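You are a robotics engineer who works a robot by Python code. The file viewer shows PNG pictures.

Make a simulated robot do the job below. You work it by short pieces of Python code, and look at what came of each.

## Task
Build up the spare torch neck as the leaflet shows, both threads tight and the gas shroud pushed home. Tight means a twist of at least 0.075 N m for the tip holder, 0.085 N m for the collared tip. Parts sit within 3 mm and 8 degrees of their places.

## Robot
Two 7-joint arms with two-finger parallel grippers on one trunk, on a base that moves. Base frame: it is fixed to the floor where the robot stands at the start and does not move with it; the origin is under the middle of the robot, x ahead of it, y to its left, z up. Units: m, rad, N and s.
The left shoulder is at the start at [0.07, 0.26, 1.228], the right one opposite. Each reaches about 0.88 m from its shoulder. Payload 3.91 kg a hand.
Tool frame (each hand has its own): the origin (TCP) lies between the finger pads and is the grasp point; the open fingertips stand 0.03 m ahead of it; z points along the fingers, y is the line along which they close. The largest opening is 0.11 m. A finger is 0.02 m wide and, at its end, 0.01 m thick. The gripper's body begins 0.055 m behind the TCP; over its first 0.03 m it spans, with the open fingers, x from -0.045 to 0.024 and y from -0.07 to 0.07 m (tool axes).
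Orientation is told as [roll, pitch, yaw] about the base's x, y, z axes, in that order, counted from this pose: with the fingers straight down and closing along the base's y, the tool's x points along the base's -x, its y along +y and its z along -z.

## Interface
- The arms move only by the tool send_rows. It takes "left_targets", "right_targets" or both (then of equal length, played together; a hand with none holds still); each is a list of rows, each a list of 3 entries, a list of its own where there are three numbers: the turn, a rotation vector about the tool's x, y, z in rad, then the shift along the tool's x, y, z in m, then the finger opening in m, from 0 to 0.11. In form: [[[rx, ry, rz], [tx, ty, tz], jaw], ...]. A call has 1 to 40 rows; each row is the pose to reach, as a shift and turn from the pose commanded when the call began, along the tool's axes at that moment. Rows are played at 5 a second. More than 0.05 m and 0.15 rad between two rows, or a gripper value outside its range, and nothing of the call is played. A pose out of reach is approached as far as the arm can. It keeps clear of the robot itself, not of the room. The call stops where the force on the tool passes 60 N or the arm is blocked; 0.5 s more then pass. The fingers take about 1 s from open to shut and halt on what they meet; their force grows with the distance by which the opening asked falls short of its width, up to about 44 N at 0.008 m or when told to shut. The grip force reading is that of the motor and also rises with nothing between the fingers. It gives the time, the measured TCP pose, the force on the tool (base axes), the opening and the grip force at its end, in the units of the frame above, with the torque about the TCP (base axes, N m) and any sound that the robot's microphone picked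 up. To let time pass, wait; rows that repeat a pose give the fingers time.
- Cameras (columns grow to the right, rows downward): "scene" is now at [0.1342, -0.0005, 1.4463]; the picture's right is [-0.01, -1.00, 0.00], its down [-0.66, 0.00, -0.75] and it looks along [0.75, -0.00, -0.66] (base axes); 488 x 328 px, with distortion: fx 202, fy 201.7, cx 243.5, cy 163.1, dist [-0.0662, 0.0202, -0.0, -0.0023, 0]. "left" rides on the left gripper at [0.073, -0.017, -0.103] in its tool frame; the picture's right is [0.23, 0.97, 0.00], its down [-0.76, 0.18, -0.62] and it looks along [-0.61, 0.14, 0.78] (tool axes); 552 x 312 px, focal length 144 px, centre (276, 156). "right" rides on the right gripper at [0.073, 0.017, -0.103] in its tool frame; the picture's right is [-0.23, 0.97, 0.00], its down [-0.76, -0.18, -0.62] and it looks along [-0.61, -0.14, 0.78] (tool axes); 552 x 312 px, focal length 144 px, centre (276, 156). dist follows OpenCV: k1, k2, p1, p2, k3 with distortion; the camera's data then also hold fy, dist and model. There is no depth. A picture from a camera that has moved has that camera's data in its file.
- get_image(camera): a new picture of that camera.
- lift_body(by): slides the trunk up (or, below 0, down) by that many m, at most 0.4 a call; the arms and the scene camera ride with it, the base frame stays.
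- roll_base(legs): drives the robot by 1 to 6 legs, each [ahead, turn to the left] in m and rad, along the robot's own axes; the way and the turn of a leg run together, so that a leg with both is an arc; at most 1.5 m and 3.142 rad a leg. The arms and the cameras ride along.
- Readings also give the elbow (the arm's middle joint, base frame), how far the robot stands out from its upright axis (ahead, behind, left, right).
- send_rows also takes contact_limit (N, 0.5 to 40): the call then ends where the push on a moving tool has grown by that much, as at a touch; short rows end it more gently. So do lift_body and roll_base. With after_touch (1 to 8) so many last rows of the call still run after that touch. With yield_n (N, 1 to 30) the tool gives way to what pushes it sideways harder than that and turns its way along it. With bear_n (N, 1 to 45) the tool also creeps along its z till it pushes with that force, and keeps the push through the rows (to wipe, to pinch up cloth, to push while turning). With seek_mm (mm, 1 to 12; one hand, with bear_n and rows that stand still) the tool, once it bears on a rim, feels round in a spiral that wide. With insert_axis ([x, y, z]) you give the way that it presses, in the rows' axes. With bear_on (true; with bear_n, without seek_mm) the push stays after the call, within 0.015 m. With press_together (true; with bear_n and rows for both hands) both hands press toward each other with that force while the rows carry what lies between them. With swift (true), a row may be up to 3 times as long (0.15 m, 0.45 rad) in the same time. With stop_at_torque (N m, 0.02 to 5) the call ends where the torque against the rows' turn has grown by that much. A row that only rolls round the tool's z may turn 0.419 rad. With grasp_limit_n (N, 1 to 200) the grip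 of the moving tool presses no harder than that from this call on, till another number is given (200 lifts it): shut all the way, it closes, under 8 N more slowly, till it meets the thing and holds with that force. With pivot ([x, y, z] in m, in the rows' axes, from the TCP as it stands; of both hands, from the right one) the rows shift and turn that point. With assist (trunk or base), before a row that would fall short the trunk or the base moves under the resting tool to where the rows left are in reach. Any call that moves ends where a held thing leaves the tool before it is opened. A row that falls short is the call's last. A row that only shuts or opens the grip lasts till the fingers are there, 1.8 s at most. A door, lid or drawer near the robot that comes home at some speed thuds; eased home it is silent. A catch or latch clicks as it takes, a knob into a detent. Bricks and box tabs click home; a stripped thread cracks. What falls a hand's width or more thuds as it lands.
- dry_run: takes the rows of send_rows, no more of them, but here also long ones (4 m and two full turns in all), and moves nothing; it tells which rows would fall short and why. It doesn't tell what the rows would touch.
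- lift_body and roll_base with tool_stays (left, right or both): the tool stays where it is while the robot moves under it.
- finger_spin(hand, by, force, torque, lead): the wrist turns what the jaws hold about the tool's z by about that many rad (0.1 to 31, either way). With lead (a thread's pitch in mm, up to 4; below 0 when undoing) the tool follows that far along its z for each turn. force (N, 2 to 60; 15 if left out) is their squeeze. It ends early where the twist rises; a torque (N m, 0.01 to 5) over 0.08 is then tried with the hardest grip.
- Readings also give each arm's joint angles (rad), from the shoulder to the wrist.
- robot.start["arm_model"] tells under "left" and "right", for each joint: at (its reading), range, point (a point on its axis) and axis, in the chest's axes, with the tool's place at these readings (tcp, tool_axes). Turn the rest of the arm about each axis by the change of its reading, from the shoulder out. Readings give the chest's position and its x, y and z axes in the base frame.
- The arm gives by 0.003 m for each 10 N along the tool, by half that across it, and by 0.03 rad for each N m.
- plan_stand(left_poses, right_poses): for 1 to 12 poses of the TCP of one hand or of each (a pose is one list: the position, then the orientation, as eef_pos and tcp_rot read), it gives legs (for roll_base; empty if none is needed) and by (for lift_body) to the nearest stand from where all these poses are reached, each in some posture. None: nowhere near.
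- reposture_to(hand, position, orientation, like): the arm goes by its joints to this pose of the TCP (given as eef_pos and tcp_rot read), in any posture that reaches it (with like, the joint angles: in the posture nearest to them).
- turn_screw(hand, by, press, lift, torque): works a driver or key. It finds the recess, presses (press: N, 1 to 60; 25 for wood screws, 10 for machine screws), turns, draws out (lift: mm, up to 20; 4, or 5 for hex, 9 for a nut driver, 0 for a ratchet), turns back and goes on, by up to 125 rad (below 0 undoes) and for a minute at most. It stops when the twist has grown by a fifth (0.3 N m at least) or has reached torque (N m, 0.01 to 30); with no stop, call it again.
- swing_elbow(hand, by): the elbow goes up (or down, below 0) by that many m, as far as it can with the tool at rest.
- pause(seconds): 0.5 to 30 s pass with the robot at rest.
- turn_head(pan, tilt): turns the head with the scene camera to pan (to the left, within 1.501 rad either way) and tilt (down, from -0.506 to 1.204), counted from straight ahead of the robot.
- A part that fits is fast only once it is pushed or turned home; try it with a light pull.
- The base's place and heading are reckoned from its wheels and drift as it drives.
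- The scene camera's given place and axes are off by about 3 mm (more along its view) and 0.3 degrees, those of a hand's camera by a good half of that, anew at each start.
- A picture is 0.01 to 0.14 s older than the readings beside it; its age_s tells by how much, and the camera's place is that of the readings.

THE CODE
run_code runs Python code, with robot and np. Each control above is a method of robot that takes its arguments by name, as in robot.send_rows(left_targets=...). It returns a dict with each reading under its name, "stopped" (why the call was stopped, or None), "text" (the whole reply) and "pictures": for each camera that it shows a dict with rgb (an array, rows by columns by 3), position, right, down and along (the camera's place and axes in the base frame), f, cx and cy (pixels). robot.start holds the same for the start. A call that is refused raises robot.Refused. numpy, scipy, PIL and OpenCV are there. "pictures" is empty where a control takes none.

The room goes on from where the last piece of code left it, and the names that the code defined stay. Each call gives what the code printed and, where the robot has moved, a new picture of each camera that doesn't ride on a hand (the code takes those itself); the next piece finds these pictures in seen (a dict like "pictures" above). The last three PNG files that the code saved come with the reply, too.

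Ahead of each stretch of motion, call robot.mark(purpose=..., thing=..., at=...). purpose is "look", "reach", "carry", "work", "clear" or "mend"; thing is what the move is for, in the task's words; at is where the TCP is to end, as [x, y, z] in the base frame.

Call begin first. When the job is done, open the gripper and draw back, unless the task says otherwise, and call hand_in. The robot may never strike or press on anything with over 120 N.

Request:
begin()

```text
The code runs in /workdir/runs/start0.
time_s: 0.0
left_eef_pos: [0.3593, 0.1409, 1.1833]
left_tcp_rot: [-0.002, 0.0, 0.001]
left_force: [-0.1, -0.9, 0.9]
left_moment: [0.02, -0.01, -0.02]
left_opening: 0.11
left_finger_force: 0.0
left_joint angles: [2.395, 0.424, -1.745, 2.292, -1.168, 0.668, -2.772]
left_elbow: [0.3187, 0.3856, 1.4866]
right_eef_pos: [0.3319, -0.1981, 1.2206]
right_tcp_rot: [0.002, -0.001, 0.0]
right_force: [0.8, -0.5, -0.3]
right_moment: [0.01, -0.02, 0.0]
right_opening: 0.11
right_finger_force: 0.1
right_joint angles: [2.478, 0.597, -1.656, 2.37, -1.278, 0.82, -2.845]
right_elbow: [0.2758, -0.4495, 1.4854]
trunk travel left (down, up): [-0.738, 0.202]
robot x, y, heading: [0.0023, -0.001, -0.001]
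stands out: [0.412, 0.284, 0.456, 0.514]
chest position: [-0.0001, -0.0003, 1.2279]
chest axes: [[1.0, 0.0, -0.0001], [0.0, 1.0, 0.0], [0.0001, 0.0, 1.0]]
head pan, tilt: [-0.005, 0.724]
at 0 s; pictures: scene
```

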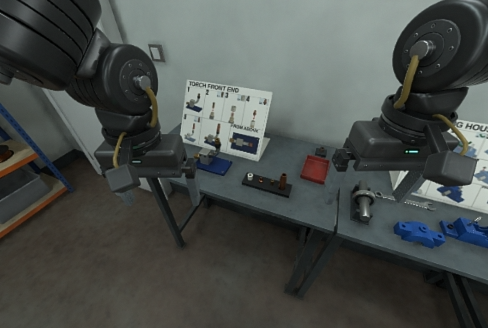

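```python
from PIL import Image
import cv2
print(robot.start.keys())
print(robot.start['text'])
print(robot.start['arm_model'])
def save(p,name,scale=3,box=None):
    im=p['rgb'] if isinstance(p,dict) else p
    if box: im=im[box[1]:box[3],box[0]:box[2]]
    Image.fromarray(im).resize((int(im.shape[1]*scale),int(im.shape[0]*scale)),Image.LANCZOS).save(name)
r=robot.get_image(camera='scene'); print(r.keys()); print({k:v for k,v in r['pictures']['scene'].items() if k!='rgb'})
S0=r['pictures']['scene']
save(S0,'s.png',3)
L0=robot.get_image(camera='left')['pictures']['left']; save(L0,'l.png',2)
R0=robot.get_image(camera='right')['pictures']['right']; save(R0,'r.png',2)
```

```text
dict_keys(['stopped', 'text', 'time_s', 'left_eef_pos', 'left_tcp_rot', 'left_force', 'left_moment', 'left_opening', 'left_finger_force', 'left_joint angles', 'left_elbow', 'right_eef_pos', 'right_tcp_rot', 'right_force', 'right_moment', 'right_opening', 'right_finger_force', 'right_joint angles', 'right_elbow', 'trunk travel left (down, up)', 'robot x, y, heading', 'stands out', 'chest position', 'chest axes', 'head pan, tilt', 'pictures', 'arm_model'])
time_s: 0.0
left_eef_pos: [0.3593, 0.1409, 1.1833]
left_tcp_rot: [-0.002, 0.0, 0.001]
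left_force: [-0.1, -0.9, 0.9]
left_moment: [0.02, -0.01, -0.02]
left_opening: 0.11
left_finger_force: 0.0
left_joint angles: [2.395, 0.424, -1.745, 2.292, -1.168, 0.668, -2.772]
left_elbow: [0.3187, 0.3856, 1.4866]
right_eef_pos: [0.3319, -0.1981, 1.2206]
right_tcp_rot: [0.002, -0.001, 0.0]
right_force: [0.8, -0.5, -0.3]
right_moment: [0.01, -0.02, 0.0]
right_opening: 0.11
right_finger_force: 0.1
right_joint angles: [2.478, 0.597, -1.656, 2.37, -1.278, 0.82, -2.845]
right_elbow: [0.2758, -0.4495, 1.4854]
trunk travel left (down, up): [-0.738, 0.202]
robot x, y, heading: [0.0023, -0.001, -0.001]
stands out: [0.412, 0.284, 0.456, 0.514]
chest position: [-0.0001, -0.0003, 1.2279]
chest axes: [[1.0, 0.0, -0.0001], [0.0, 1.0, 0.0], [0.0001, 0.0, 1.0]]
head pan, tilt: [-0.005, 0.724]
{'left': {'at': [2.39407, 0.42412, -1.74568, 2.29144, -1.16832, 0.66846, -2.77088], 'range': [[-1.15192, 2.96706], [-0.40143, 2.56563], [-2.56563, 2.56563], [0.03491, 2.51327], [-1.46608, 1.46608], [-2.00713, 2.00713], [-3.00197, 3.00197]], 'point': [[0.0698, 0.1878, 0.0001], [0.0698, 0.2602, 0.0001], [0.1402, 0.3069, 0.076], [0.3168, 0.3881, 0.2586], [0.3149, 0.1598, 0.2066], [0.3597, 0.1424, 0.1458], [0.3597, 0.1423, 0.0908]], 'axis': [[0.0, -1.0, 0.0], [-0.7334, 0.0, 0.6798], [-0.6195, -0.4116, -0.6684], [0.6735, 0.1586, -0.7219], [-0.7315, 0.2829, -0.6203], [0.3612, 0.9325, -0.0007], [-0.0004, 0.0009, 1.0]], 'slides': [False, False, False, False, False, False, False], 'tcp': [0.3598, 0.1422, -0.0442], 'tool_axes': [[-1.0, -0.0012, -0.0004], [-0.0012, 1.0, -0.0009], [0.0004, -0.0009, -1.0]]}, 'right': {'at': [2.47802, 0.59778, -1.65702, 2.36946, -1.27706, 0.81943, -2.84558], 'range': [[-1.15192, 2.96706], [-0.40143, 2.56563], [-2.56563, 2.56563], [0.03491, 2.51327], [-1.46608, 1.46608], [-2.00713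, 2.00713], [-3.00197, 3.00197]], 'point': [[0.0698, -0.1878, 0.0001], [0.0698, -0.2601, 0.0001], [0.1276, -0.324, 0.074], [0.2753, -0.4475, 0.2586], [0.2777, -0.2145, 0.236], [0.3321, -0.1978, 0.1832], [0.3322, -0.1977, 0.1282]], 'axis': [[0.0, -1.0, 0.0], [0.7879, 0.0, -0.6158], [0.509, -0.5628, 0.6513], [-0.7551, 0.0713, 0.6518], [0.6512, 0.1974, 0.7328], [-0.2917, 0.9565, 0.0016], [0.0024, 0.0024, -1.0]], 'slides': [False, False, False, False, False, False, False], 'tcp': [0.3325, -0.1974, -0.0068], 'tool_axes': [[-1.0, 0.0001, -0.0024], [0.0001, 1.0, 0.0024], [0.0024, 0.0024, -1.0]]}}
dict_keys(['stopped', 'text', 'taken', 'pictures'])
{'position': array([ 1.3420e-01, -5.0000e-04,  1.4463e+00]), 'right': array([-0.0053, -1.    ,  0.    ]), 'down': array([-0.6624,  0.0036, -0.7491]), 'along': array([ 0.7491, -0.004 , -0.6624]), 'f': 202.0, 'cx': 243.5, 'cy': 163.1, 'fy': 201.7, 'dist': array([-0.0662,  0.0202, -0.    , -0.0023,  0.    ]), 'model': 'radial', 'age_s': 0.054}
at 0 s; pictures: s.png, l.png, r.png
```

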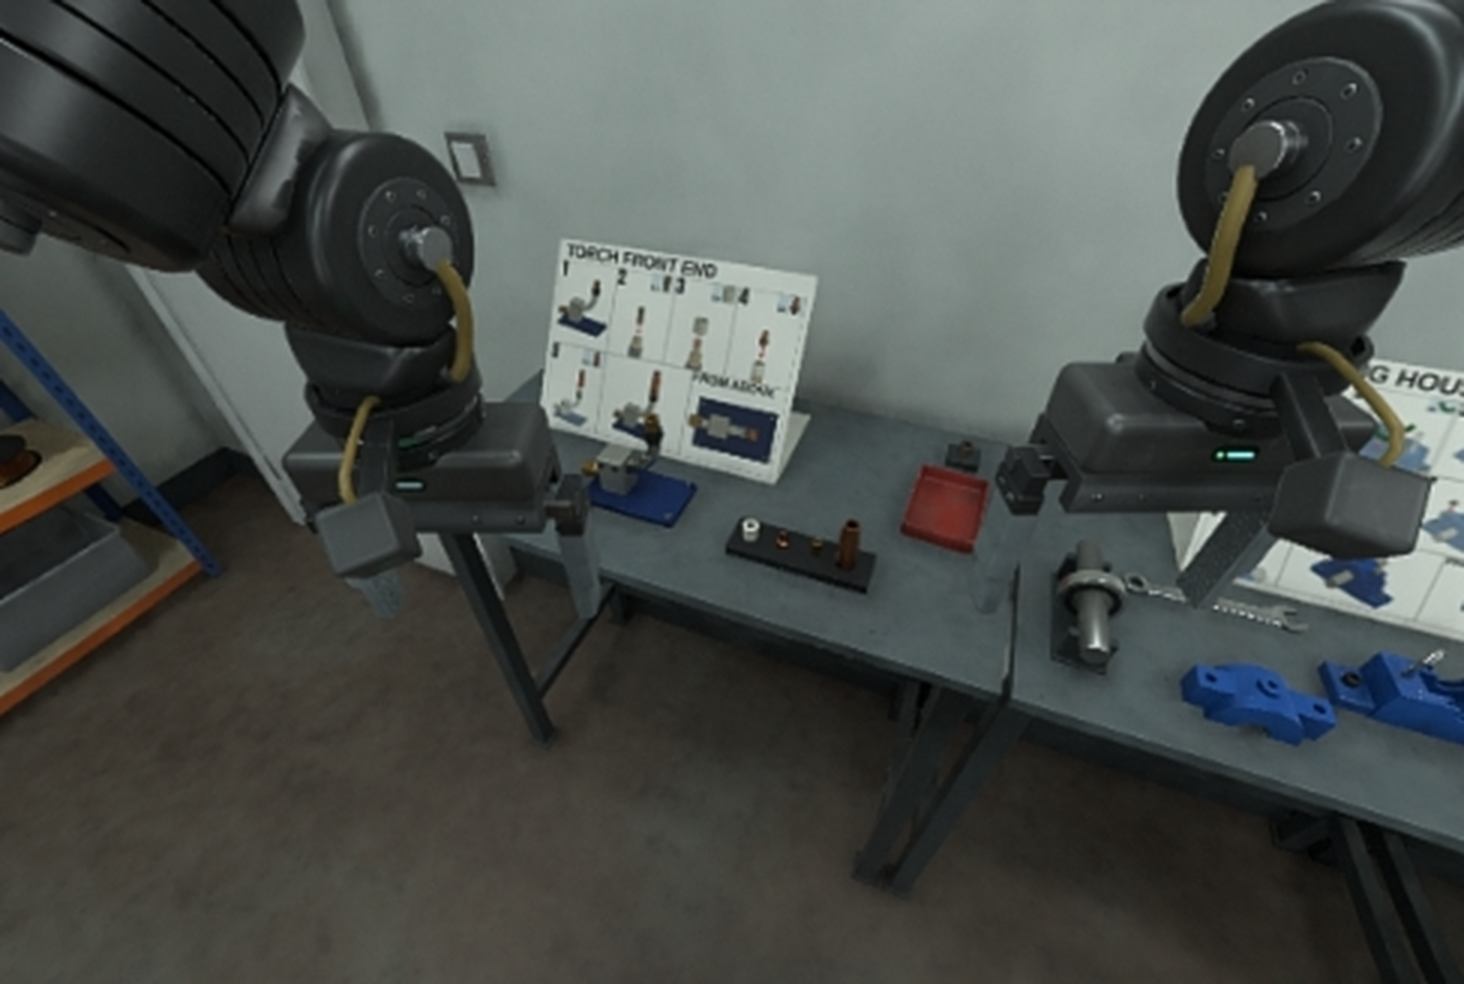

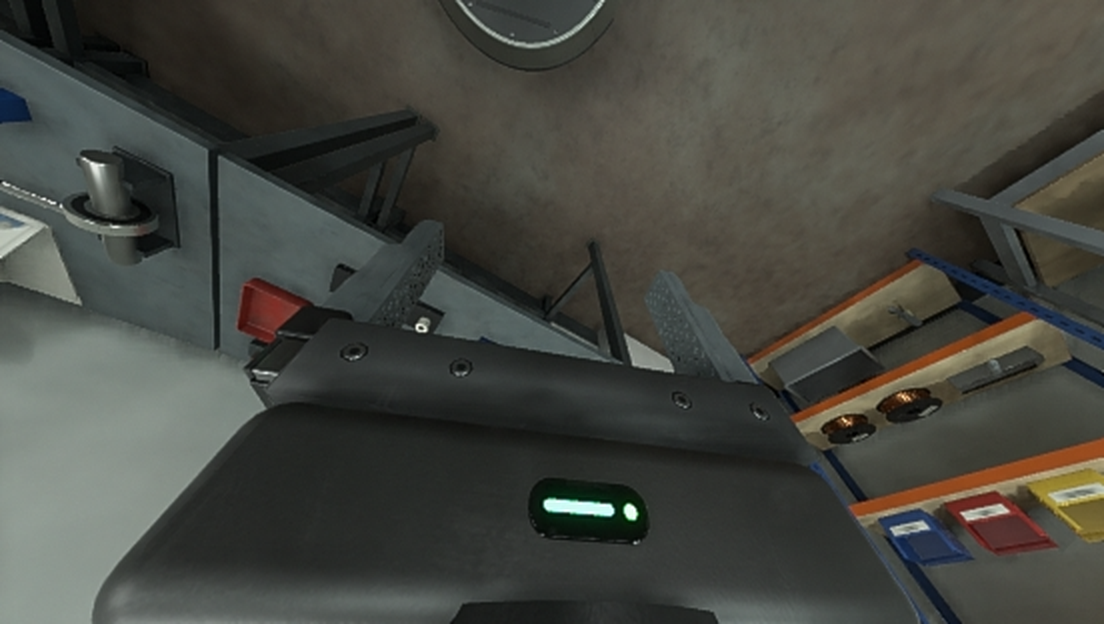

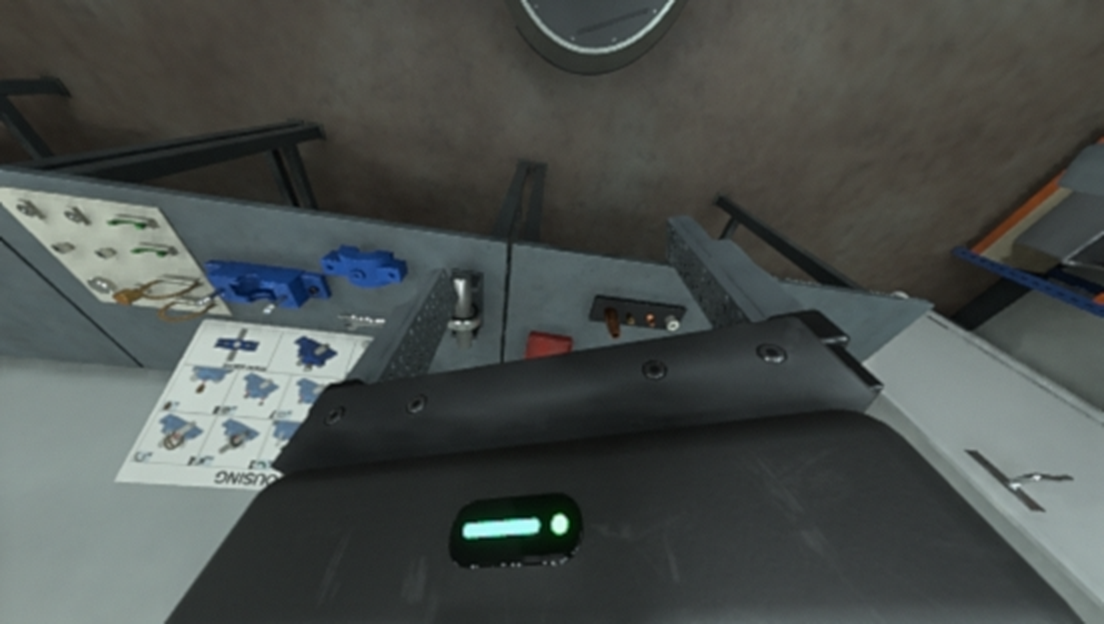

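```python
from scipy.spatial.transform import Rotation as Rot
def ray(p,u,v):
    if 'dist' in p and p.get('dist') is not None:
        K=np.array([[p['f'],0,p['cx']],[0,p.get('fy',p['f']),p['cy']],[0,0,1]])
        xy=cv2.undistortPointsIter(np.array([[[u,v]]],float),K,np.array(p['dist']),None,None,(cv2.TERM_CRITERIA_COUNT|cv2.TERM_CRITERIA_EPS,50,1e-9))[0,0]
    else:
        xy=[(u-p['cx'])/p['f'],(v-p['cy'])/p['f']]
    d=np.array(p['along'])+xy[0]*np.array(p['right'])+xy[1]*np.array(p['down'])
    return np.array(p['position']),d/np.linalg.norm(d)
def proj(p,X):
    X=np.atleast_2d(X)-p['position']
    c=np.stack([X@p['right'],X@p['down'],X@p['along']],1)
    K=np.array([[p['f'],0,p['cx']],[0,p.get('fy',p['f']),p['cy']],[0,0,1]])
    d=np.array(p['dist']) if p.get('dist') is not None else np.zeros(5)
    return cv2.projectPoints(c,np.zeros(3),np.zeros(3),K,d)[0][:,0]
def tri(obs):
    A=np.zeros((3,3));b=np.zeros(3)
    for p,u,v in obs:
        o,d=ray(p,u,v);M=np.eye(3)-np.outer(d,d);A+=M;b+=M@o
    X=np.linalg.solve(A,b)
    return X,[np.round(proj(p,X)[0]-[u,v],1) for p,u,v in obs]
def onz(p,u,v,z):
    o,d=ray(p,u,v);return o+d*(z-o[2])/d[2]
def up(u,s): return (u+0.5)/s-0.5
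print({k:v for k,v in R0.items() if k!='rgb'})
print('white',tri([(S0,up(750,3),up(525,3)),(R0,up(673,2),up(324,2)),(L0,up(422,2),up(325,2))]))
print('bench corner',tri([(S0,up(1006,3),up(697,3)),(R0,up(511,2),up(242,2)),(L0,up(214,2),up(151,2))]))
def avg(cam,n=6):
    ps=[robot.get_image(camera=cam)['pictures'][cam] for i in range(n)]
    p=dict(ps[-1]);p['rgb']=np.clip(np.mean([q['rgb'].astype(float) for q in ps],0)+.5,0,255).astype(np.uint8);return p
S0=avg('scene')
save(S0,'a.png',9,(175,70,285,180))
save(S0,'b.png',9,(230,135,345,205))
```

```text
{'position': array([ 0.2604, -0.1795,  1.3241]), 'right': array([0.2256, 0.9742, 0.0028]), 'down': array([ 0.7615, -0.1781,  0.6233]), 'along': array([ 0.6078, -0.1385, -0.782 ]), 'f': 143.9, 'cx': 276.0, 'cy': 156.0, 'age_s': 0.042}
white (array([ 0.68276254, -0.02824612,  0.89185604]), [array([0.3, 1.9]), array([0.3, 0.6]), array([-0.2,  1.3])])
bench corner (array([ 0.45965801, -0.29787133,  0.85402033]), [array([-0.1,  1.3]), array([0.3, 1. ]), array([-0.7,  0.1])])
at 0 s; pictures: a.png, b.png
```

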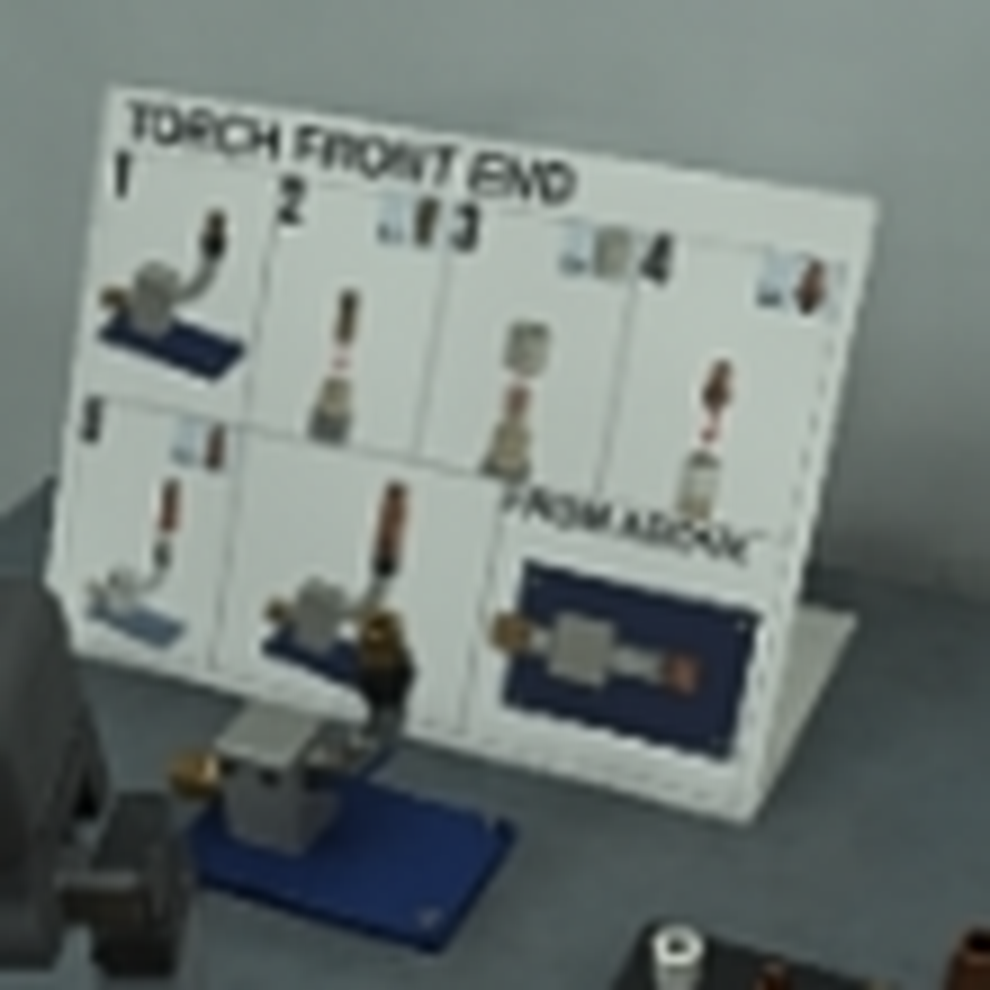

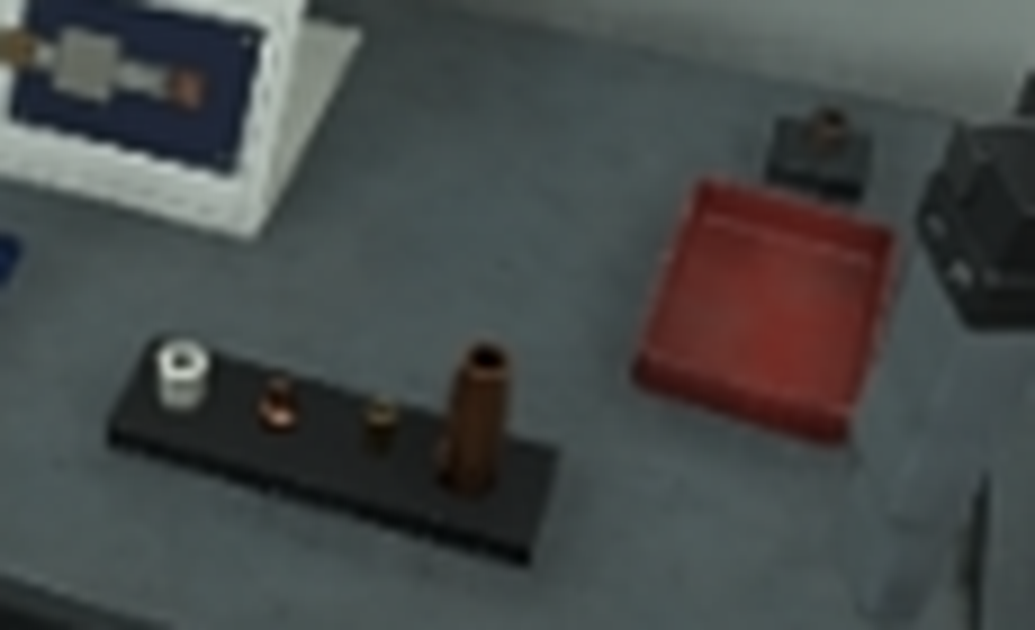

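```python
zb=0.854
for n,(u,v,z) in dict(edgeR=(1006,697,zb),edgeL=(620,575,zb),edgeLL=(505,540,zb),edgeRR=(1460,842,zb),plateFR=(670,525,zb),plateBR=(697,487,zb+.008),rackFL=(727,552,zb),rackFR=(865,592,zb),shroud=(846,567,zb+.012),holder=(816,554,zb+.012),tip=(782,548,zb+.012),white=(750,538,zb+.012),spare=(962,470,zb),leafR=(775,484,zb),leafL=(545,425,zb),wall=(900,418,zb),leg=(545,742,0),leg2=(880,885,0)).items():
    print(n,np.round(onz(S0,up(u,3),up(v,3),z),3))
for z in (0.95,0.98,1.0,1.02): print(z,onz(S0,175+up(380,9),70+up(625,9),z))
```

```text
edgeR [ 0.464 -0.3    0.854]
edgeL [0.641 0.139 0.854]
edgeLL [0.703 0.304 0.854]
edgeRR [ 0.31  -0.676  0.854]
plateFR [0.732 0.082 0.854]
plateBR [0.803 0.046 0.862]
rackFL [0.681 0.003 0.854]
rackFR [ 0.612 -0.17   0.854]
shroud [ 0.643 -0.149  0.866]
holder [ 0.665 -0.113  0.866]
tip [ 0.676 -0.069  0.866]
white [ 0.695 -0.028  0.866]
spare [ 0.85  -0.362  0.854]
leafR [ 0.818 -0.069  0.854]
leafL [0.973 0.31  0.854]
wall [ 0.991 -0.295  0.854]
leg [0.83  0.457 0.   ]
leg2 [ 0.509 -0.317  0.   ]
0.95 [0.85258813 0.11039514 0.95      ]
0.98 [0.8091635  0.10369183 0.98      ]
1.0 [0.78021375 0.09922295 1.        ]
1.02 [0.75126399 0.09475408 1.02      ]
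at 0 s; pictures: none, as the robot has not moved
```

```python
def show(r,h='left'):
    print('stopped:',r['stopped'])
    for k in ['time_s',h+'_eef_pos',h+'_tcp_rot',h+'_force',h+'_moment',h+'_opening',h+'_finger_force',h+'_joint angles','robot x, y, heading','chest position']:
        print('  ',k,r.get(k))
robot.mark(purpose='reach',thing='tip holder',at=[0.64,0.14,1.08])
r=robot.roll_base(legs=[[0.28,0.0]]); print(r['text'])
r=robot.lift_body(by=-0.10); show(r)
S1=avg('scene'); L1=avg('left'); R1=avg('right')
save(S1,'s.png',3);save(L1,'l.png',2);save(R1,'r.png',2)
```

```text
time_s: 2.1
left_eef_pos: [0.635, 0.139, 1.1842]
left_tcp_rot: [-0.001, -0.002, -0.006]
left_force: [-0.5, 0.0, 0.1]
left_moment: [0.05, -0.01, 0.03]
left_opening: 0.11
left_finger_force: 0.0
left_joint angles: [2.395, 0.424, -1.745, 2.292, -1.168, 0.668, -2.77]
left_elbow: [0.5959, 0.3852, 1.4852]
right_eef_pos: [0.6053, -0.2004, 1.2219]
right_tcp_rot: [0.001, -0.006, -0.008]
right_force: [0.1, -0.2, -0.7]
right_moment: [-0.01, -0.01, 0.0]
right_opening: 0.11
right_finger_force: 0.1
right_joint angles: [2.478, 0.597, -1.656, 2.37, -1.278, 0.82, -2.845]
right_elbow: [0.5487, -0.4468, 1.4849]
trunk travel left (down, up): [-0.738, 0.202]
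robot x, y, heading: [0.2717, -0.0007, -0.005]
stands out: [0.409, 0.284, 0.456, 0.513]
chest position: [0.2731, -0.0002, 1.2281]
chest axes: [[1.0, -0.0076, 0.0024], [0.0076, 1.0, 0.0], [-0.0024, 0.0, 1.0]]
head pan, tilt: [-0.005, 0.724]
stopped: None
   time_s 3.9
   left_eef_pos [0.6383, 0.1394, 1.0846]
   left_tcp_rot [-0.001, 0.0, -0.006]
   left_force [-0.3, -0.1, 1.0]
   left_moment [-0.03, -0.01, -0.03]
   left_opening 0.11
   left_finger_force 0.0
   left_joint angles [2.395, 0.424, -1.744, 2.29, -1.169, 0.67, -2.772]
   robot x, y, heading [0.2716, -0.0007, -0.005]
   chest position [0.277, -0.0012, 1.1281]
at 4 s; pictures: scene, s.png, l.png, r.png
```

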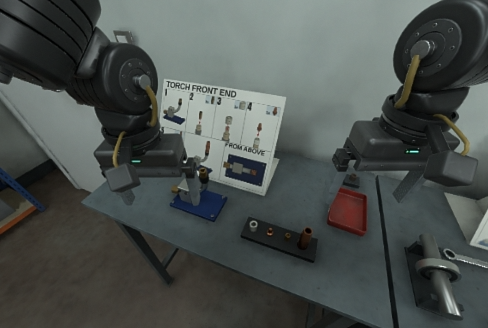

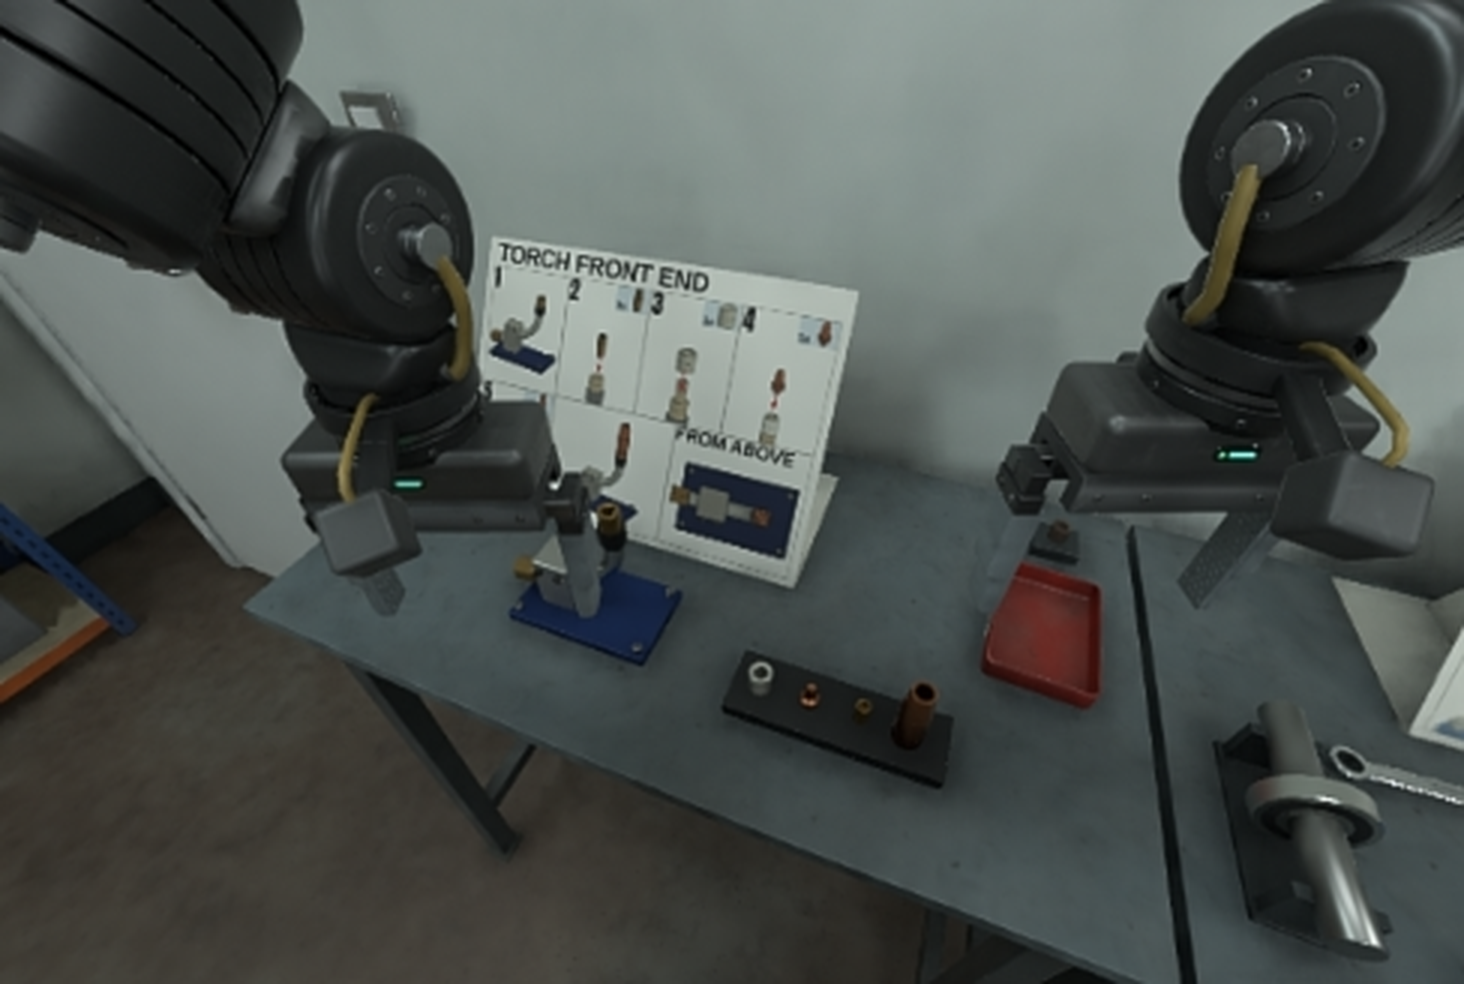

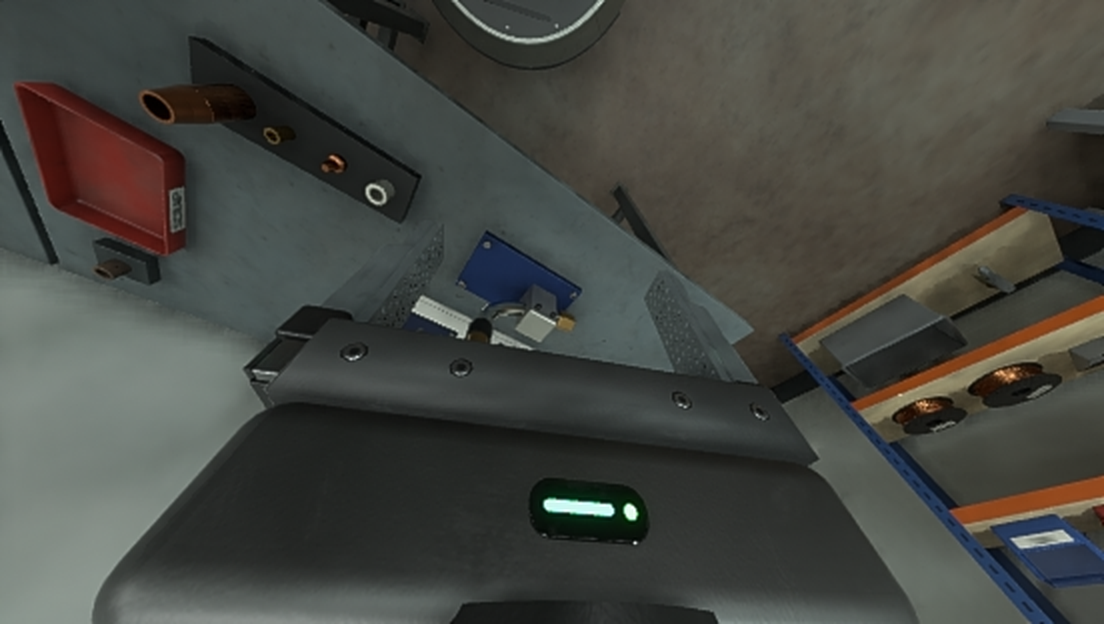

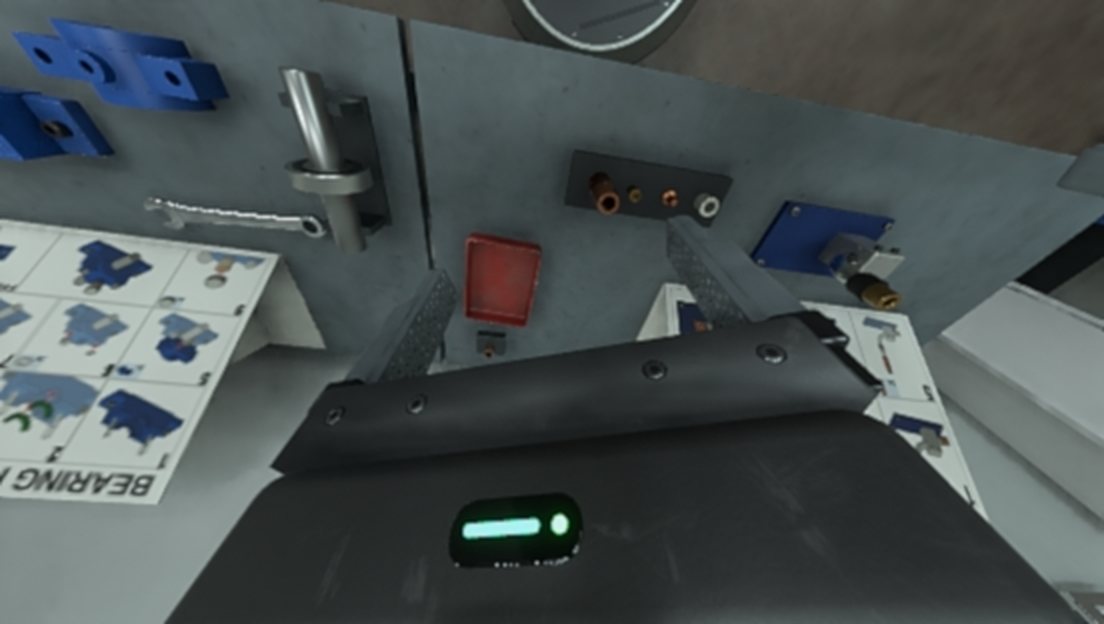

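```python
save(S1,'a.png',12,(185,88,290,155))
save(S1,'b.png',14,(238,210,322,266))
save(L1,'c.png',8,(40,10,220,150))
```

```text
at 4 s; pictures: a.png, b.png, c.png
```

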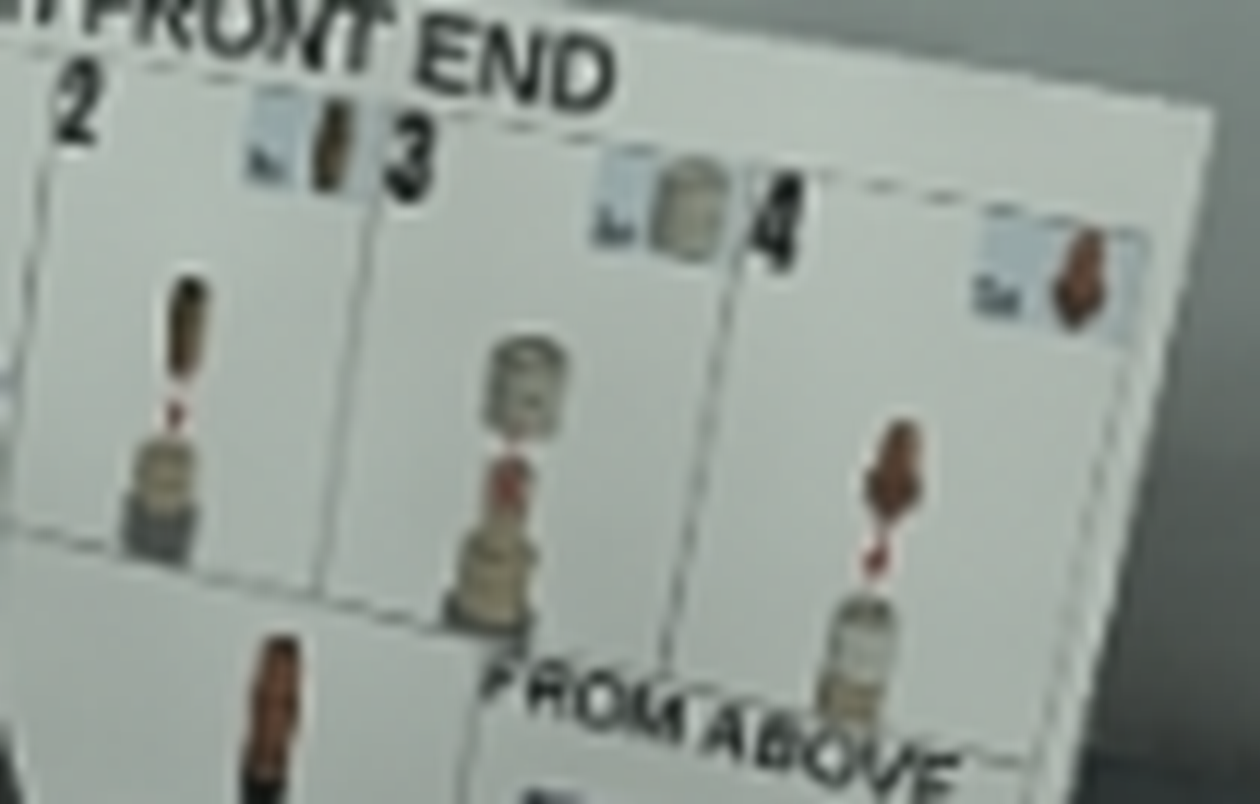

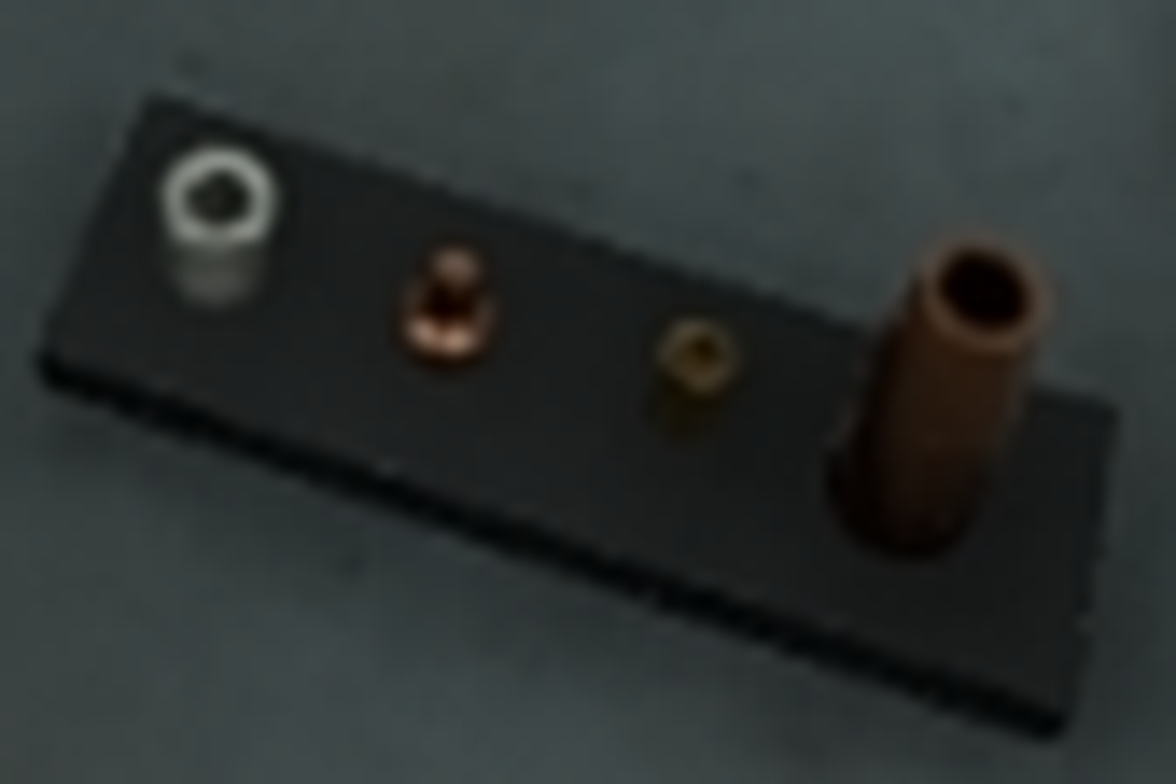

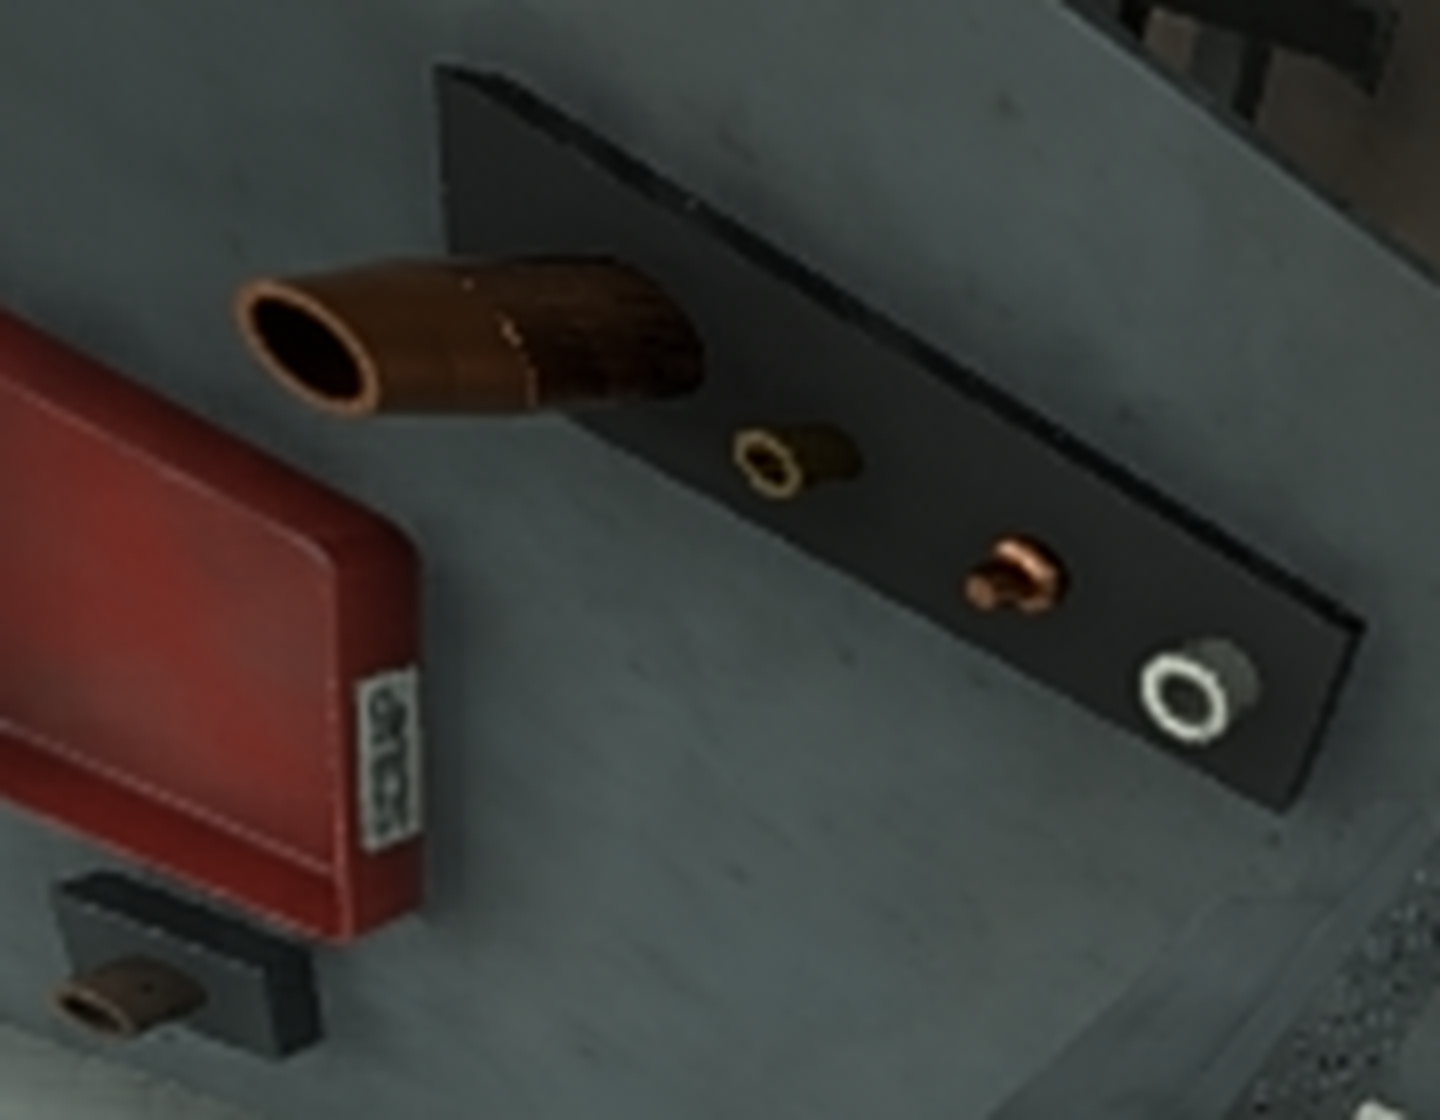

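```python
def gam(p,g=0.6):
    return (255*(p['rgb']/255.)**g).astype(np.uint8)
save(gam(S1),'a.png',16,(165,160,235,225))
save(gam(R1),'b.png',14,(278,68,372,120))
save(gam(R1),'c.png',14,(370,95,460,162))
```

```text
at 4 s; pictures: a.png, b.png, c.png
```

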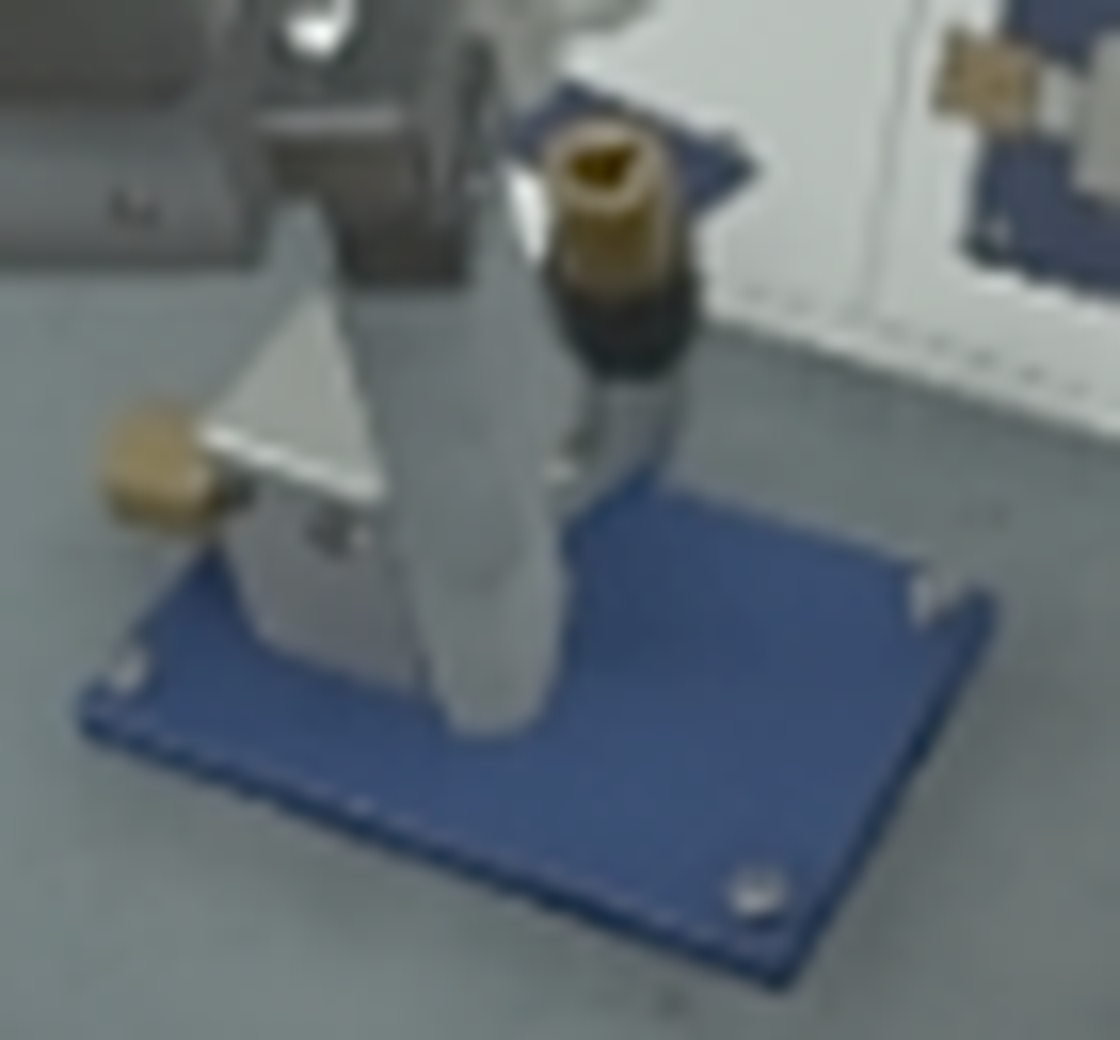

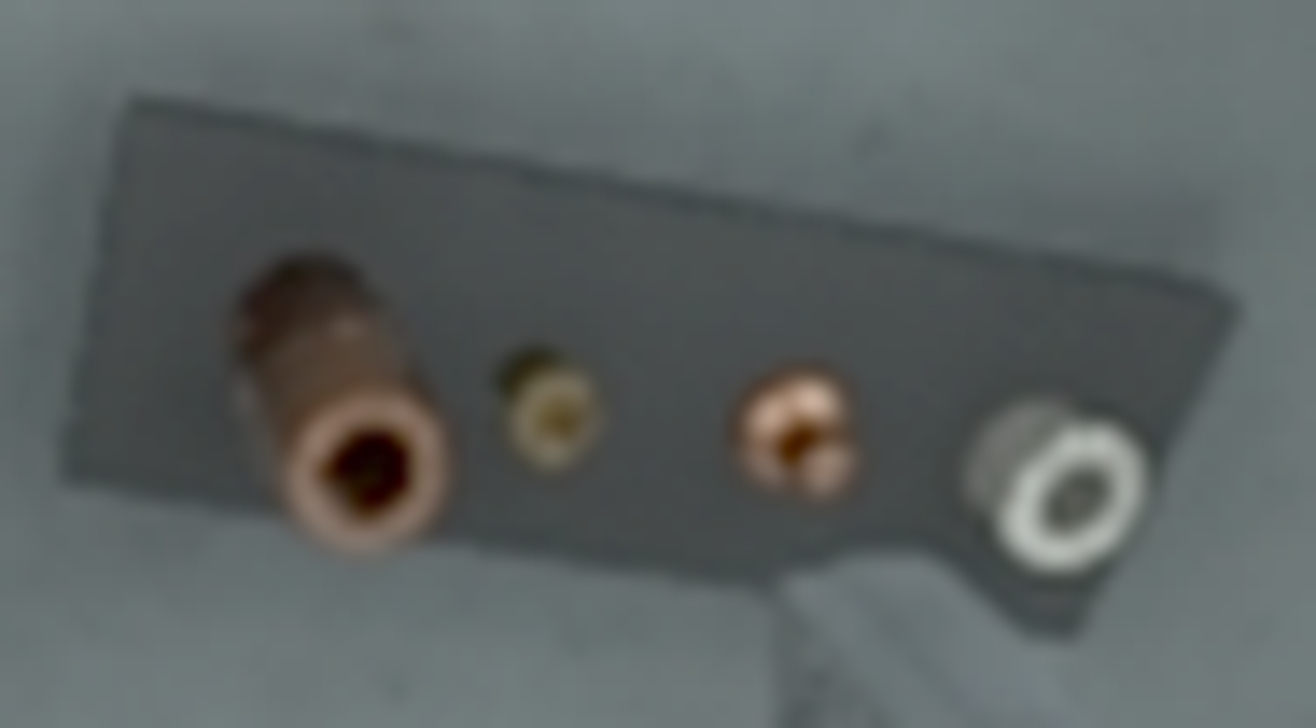

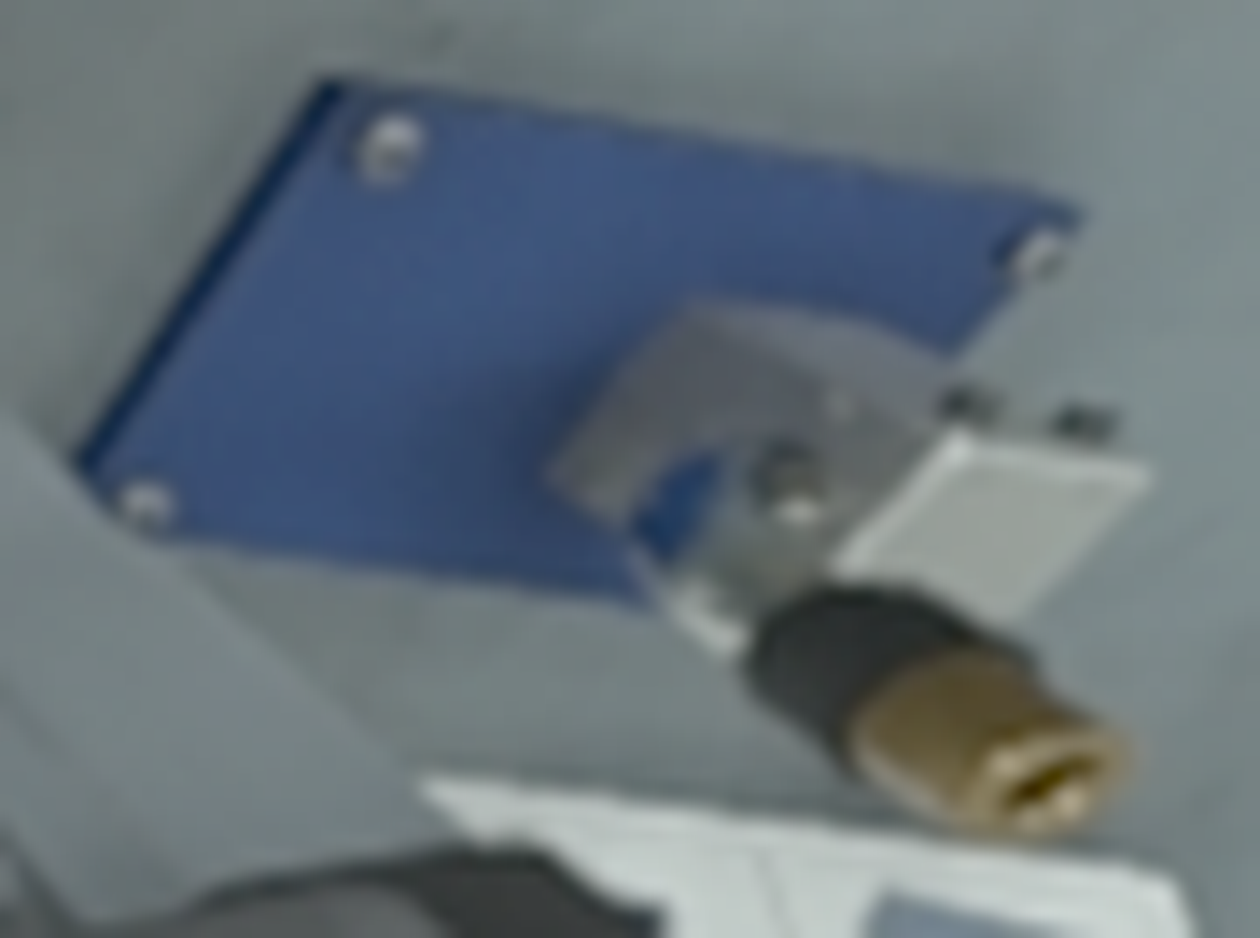

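```python
def px(box,s,u,v): return box[0]+up(u,s),box[1]+up(v,s)
sb=lambda u,v:px((238,210),14,u,v); lb=lambda u,v:px((40,10),8,u,v); rb=lambda u,v:px((278,68),14,u,v)
sn=lambda u,v:px((165,160),16,u,v); rn=lambda u,v:px((370,95),14,u,v)
OBS1=dict(white=[('S',sb(218,197)),('L',lb(1185,697)),('R',rb(1072,496))],
 tip=[('S',sb(455,265)),('L',lb(982,592)),('R',rb(825,470))],
 holder=[('S',sb(698,354)),('L',lb(768,463)),('R',rb(555,419))],
 shroud=[('S',sb(983,290)),('L',lb(308,346)),('R',rb(368,469))],
 rackFL=[('S',sb(38,350)),('L',lb(1358,630)),('R',rb(1245,305))],
 rackBL=[('S',sb(150,90)),('L',lb(1280,815)),('R',rb(1075,642))],
 rackFR=[('S',sb(1068,715)),('L',lb(432,66)),('R',rb(128,105))],
 rackBR=[('S',sb(1120,402)),('R',rb(58,482))],
 neck=[('S',sn(603,163)),('R',rn(1052,783))],
 boltFR=[('S',sn(757,893)),('R',rn(388,148)),('L',(up(487,2),up(244,2)))],
 boltFL=[('S',sn(125,668)),('R',rn(1038,255)),('L',(up(573,2),up(294,2)))],
 boltBR=[('S',sn(935,595)),('R',rn(143,505)),('L',(up(463,2),up(285,2)))])
def sh(p,d):
    q=dict(p);q['cx']=p['cx']+d;q['cy']=p['cy']+d;return q
for d in (0,-0.5):
    C=dict(S=S1,L=sh(L1,d),R=sh(R1,d));print('d',d)
    for n,o in OBS1.items():
        X,res=tri([(C[c],*uv) for c,uv in o]);print(n,np.round(X,4),res)
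```

```text
d 0
white [ 0.6901 -0.0312  0.8877] [array([0.3, 1.4]), array([-0.1, -0.1]), array([0.6, 1.5])]
tip [ 0.6741 -0.0726  0.8908] [array([0.2, 1.2]), array([-0.2, -0.1]), array([0.5, 1.3])]
holder [ 0.657  -0.1143  0.888 ] [array([0.4, 1.3]), array([-0.2, -0.3]), array([0.6, 1.5])]
shroud [ 0.6408 -0.1503  0.9357] [array([0.3, 1.5]), array([-0.7, -0.4]), array([0.6, 1.7])]
rackFL [0.6724 0.0031 0.8656] [array([-0.2,  1.3]), array([-0.5,  0.2]), array([0.3, 1. ])]
rackBL [ 0.7265 -0.0198  0.8684] [array([0.1, 1.2]), array([-0.1, -0. ]), array([0.4, 1.2])]
rackFR [ 0.6012 -0.172   0.8661] [array([0.8, 1.3]), array([-0.5, -1.2]), array([1., 2.])]
rackBR [ 0.6532 -0.1943  0.8725] [array([1. , 1.5]), array([1.1, 1.4])]
neck [0.7729 0.0951 1.0032] [array([0. , 0.8]), array([0.4, 1. ])]
boltFR [0.7277 0.08   0.8717] [array([0.2, 1.1]), array([0.5, 1.3]), array([ 0. , -0.2])]
boltFL [0.7744 0.1984 0.8742] [array([0.7, 1.2]), array([0.7, 0.8]), array([0.4, 0.4])]
boltBR [0.7948 0.0537 0.8693] [array([0.2, 1. ]), array([0.4, 1. ]), array([0.1, 0. ])]
d -0.5
white [ 0.6908 -0.0306  0.8877] [array([0. , 1.1]), array([-0.2, -0.2]), array([0.3, 1.2])]
tip [ 0.6748 -0.0721  0.891 ] [array([-0. ,  0.9]), array([-0.3, -0.2]), array([0.2, 1. ])]
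holder [ 0.6576 -0.1138  0.8882] [array([0.1, 1.1]), array([-0.3, -0.3]), array([0.4, 1.2])]
shroud [ 0.6413 -0.1498  0.9359] [array([0.1, 1.2]), array([-0.8, -0.3]), array([0.4, 1.4])]
rackFL [0.6731 0.0037 0.8656] [array([-0.4,  1. ]), array([-0.6,  0.2]), array([0. , 0.8])]
rackBL [ 0.7274 -0.0191  0.8685] [array([-0.1,  0.9]), array([-0.3, -0.1]), array([0.2, 0.9])]
rackFR [ 0.6018 -0.1716  0.8662] [array([0.5, 1.1]), array([-0.5, -1.1]), array([0.7, 1.7])]
rackBR [ 0.6538 -0.1938  0.873 ] [array([0.8, 1.2]), array([0.9, 1.2])]
neck [0.7728 0.095  1.0041] [array([-0. ,  0.5]), array([0.3, 0.7])]
boltFR [0.7287 0.0808 0.8716] [array([-0.1,  0.8]), array([0.2, 1.1]), array([-0.1, -0.3])]
boltFL [0.7756 0.1996 0.874 ] [array([0.4, 0.9]), array([0.5, 0.6]), array([0.2, 0.3])]
boltBR [0.7959 0.0546 0.8693] [array([-0.1,  0.7]), array([0.2, 0.8]), array([-0.1, -0.1])]
at 4 s; pictures: none, as the robot has not moved
```

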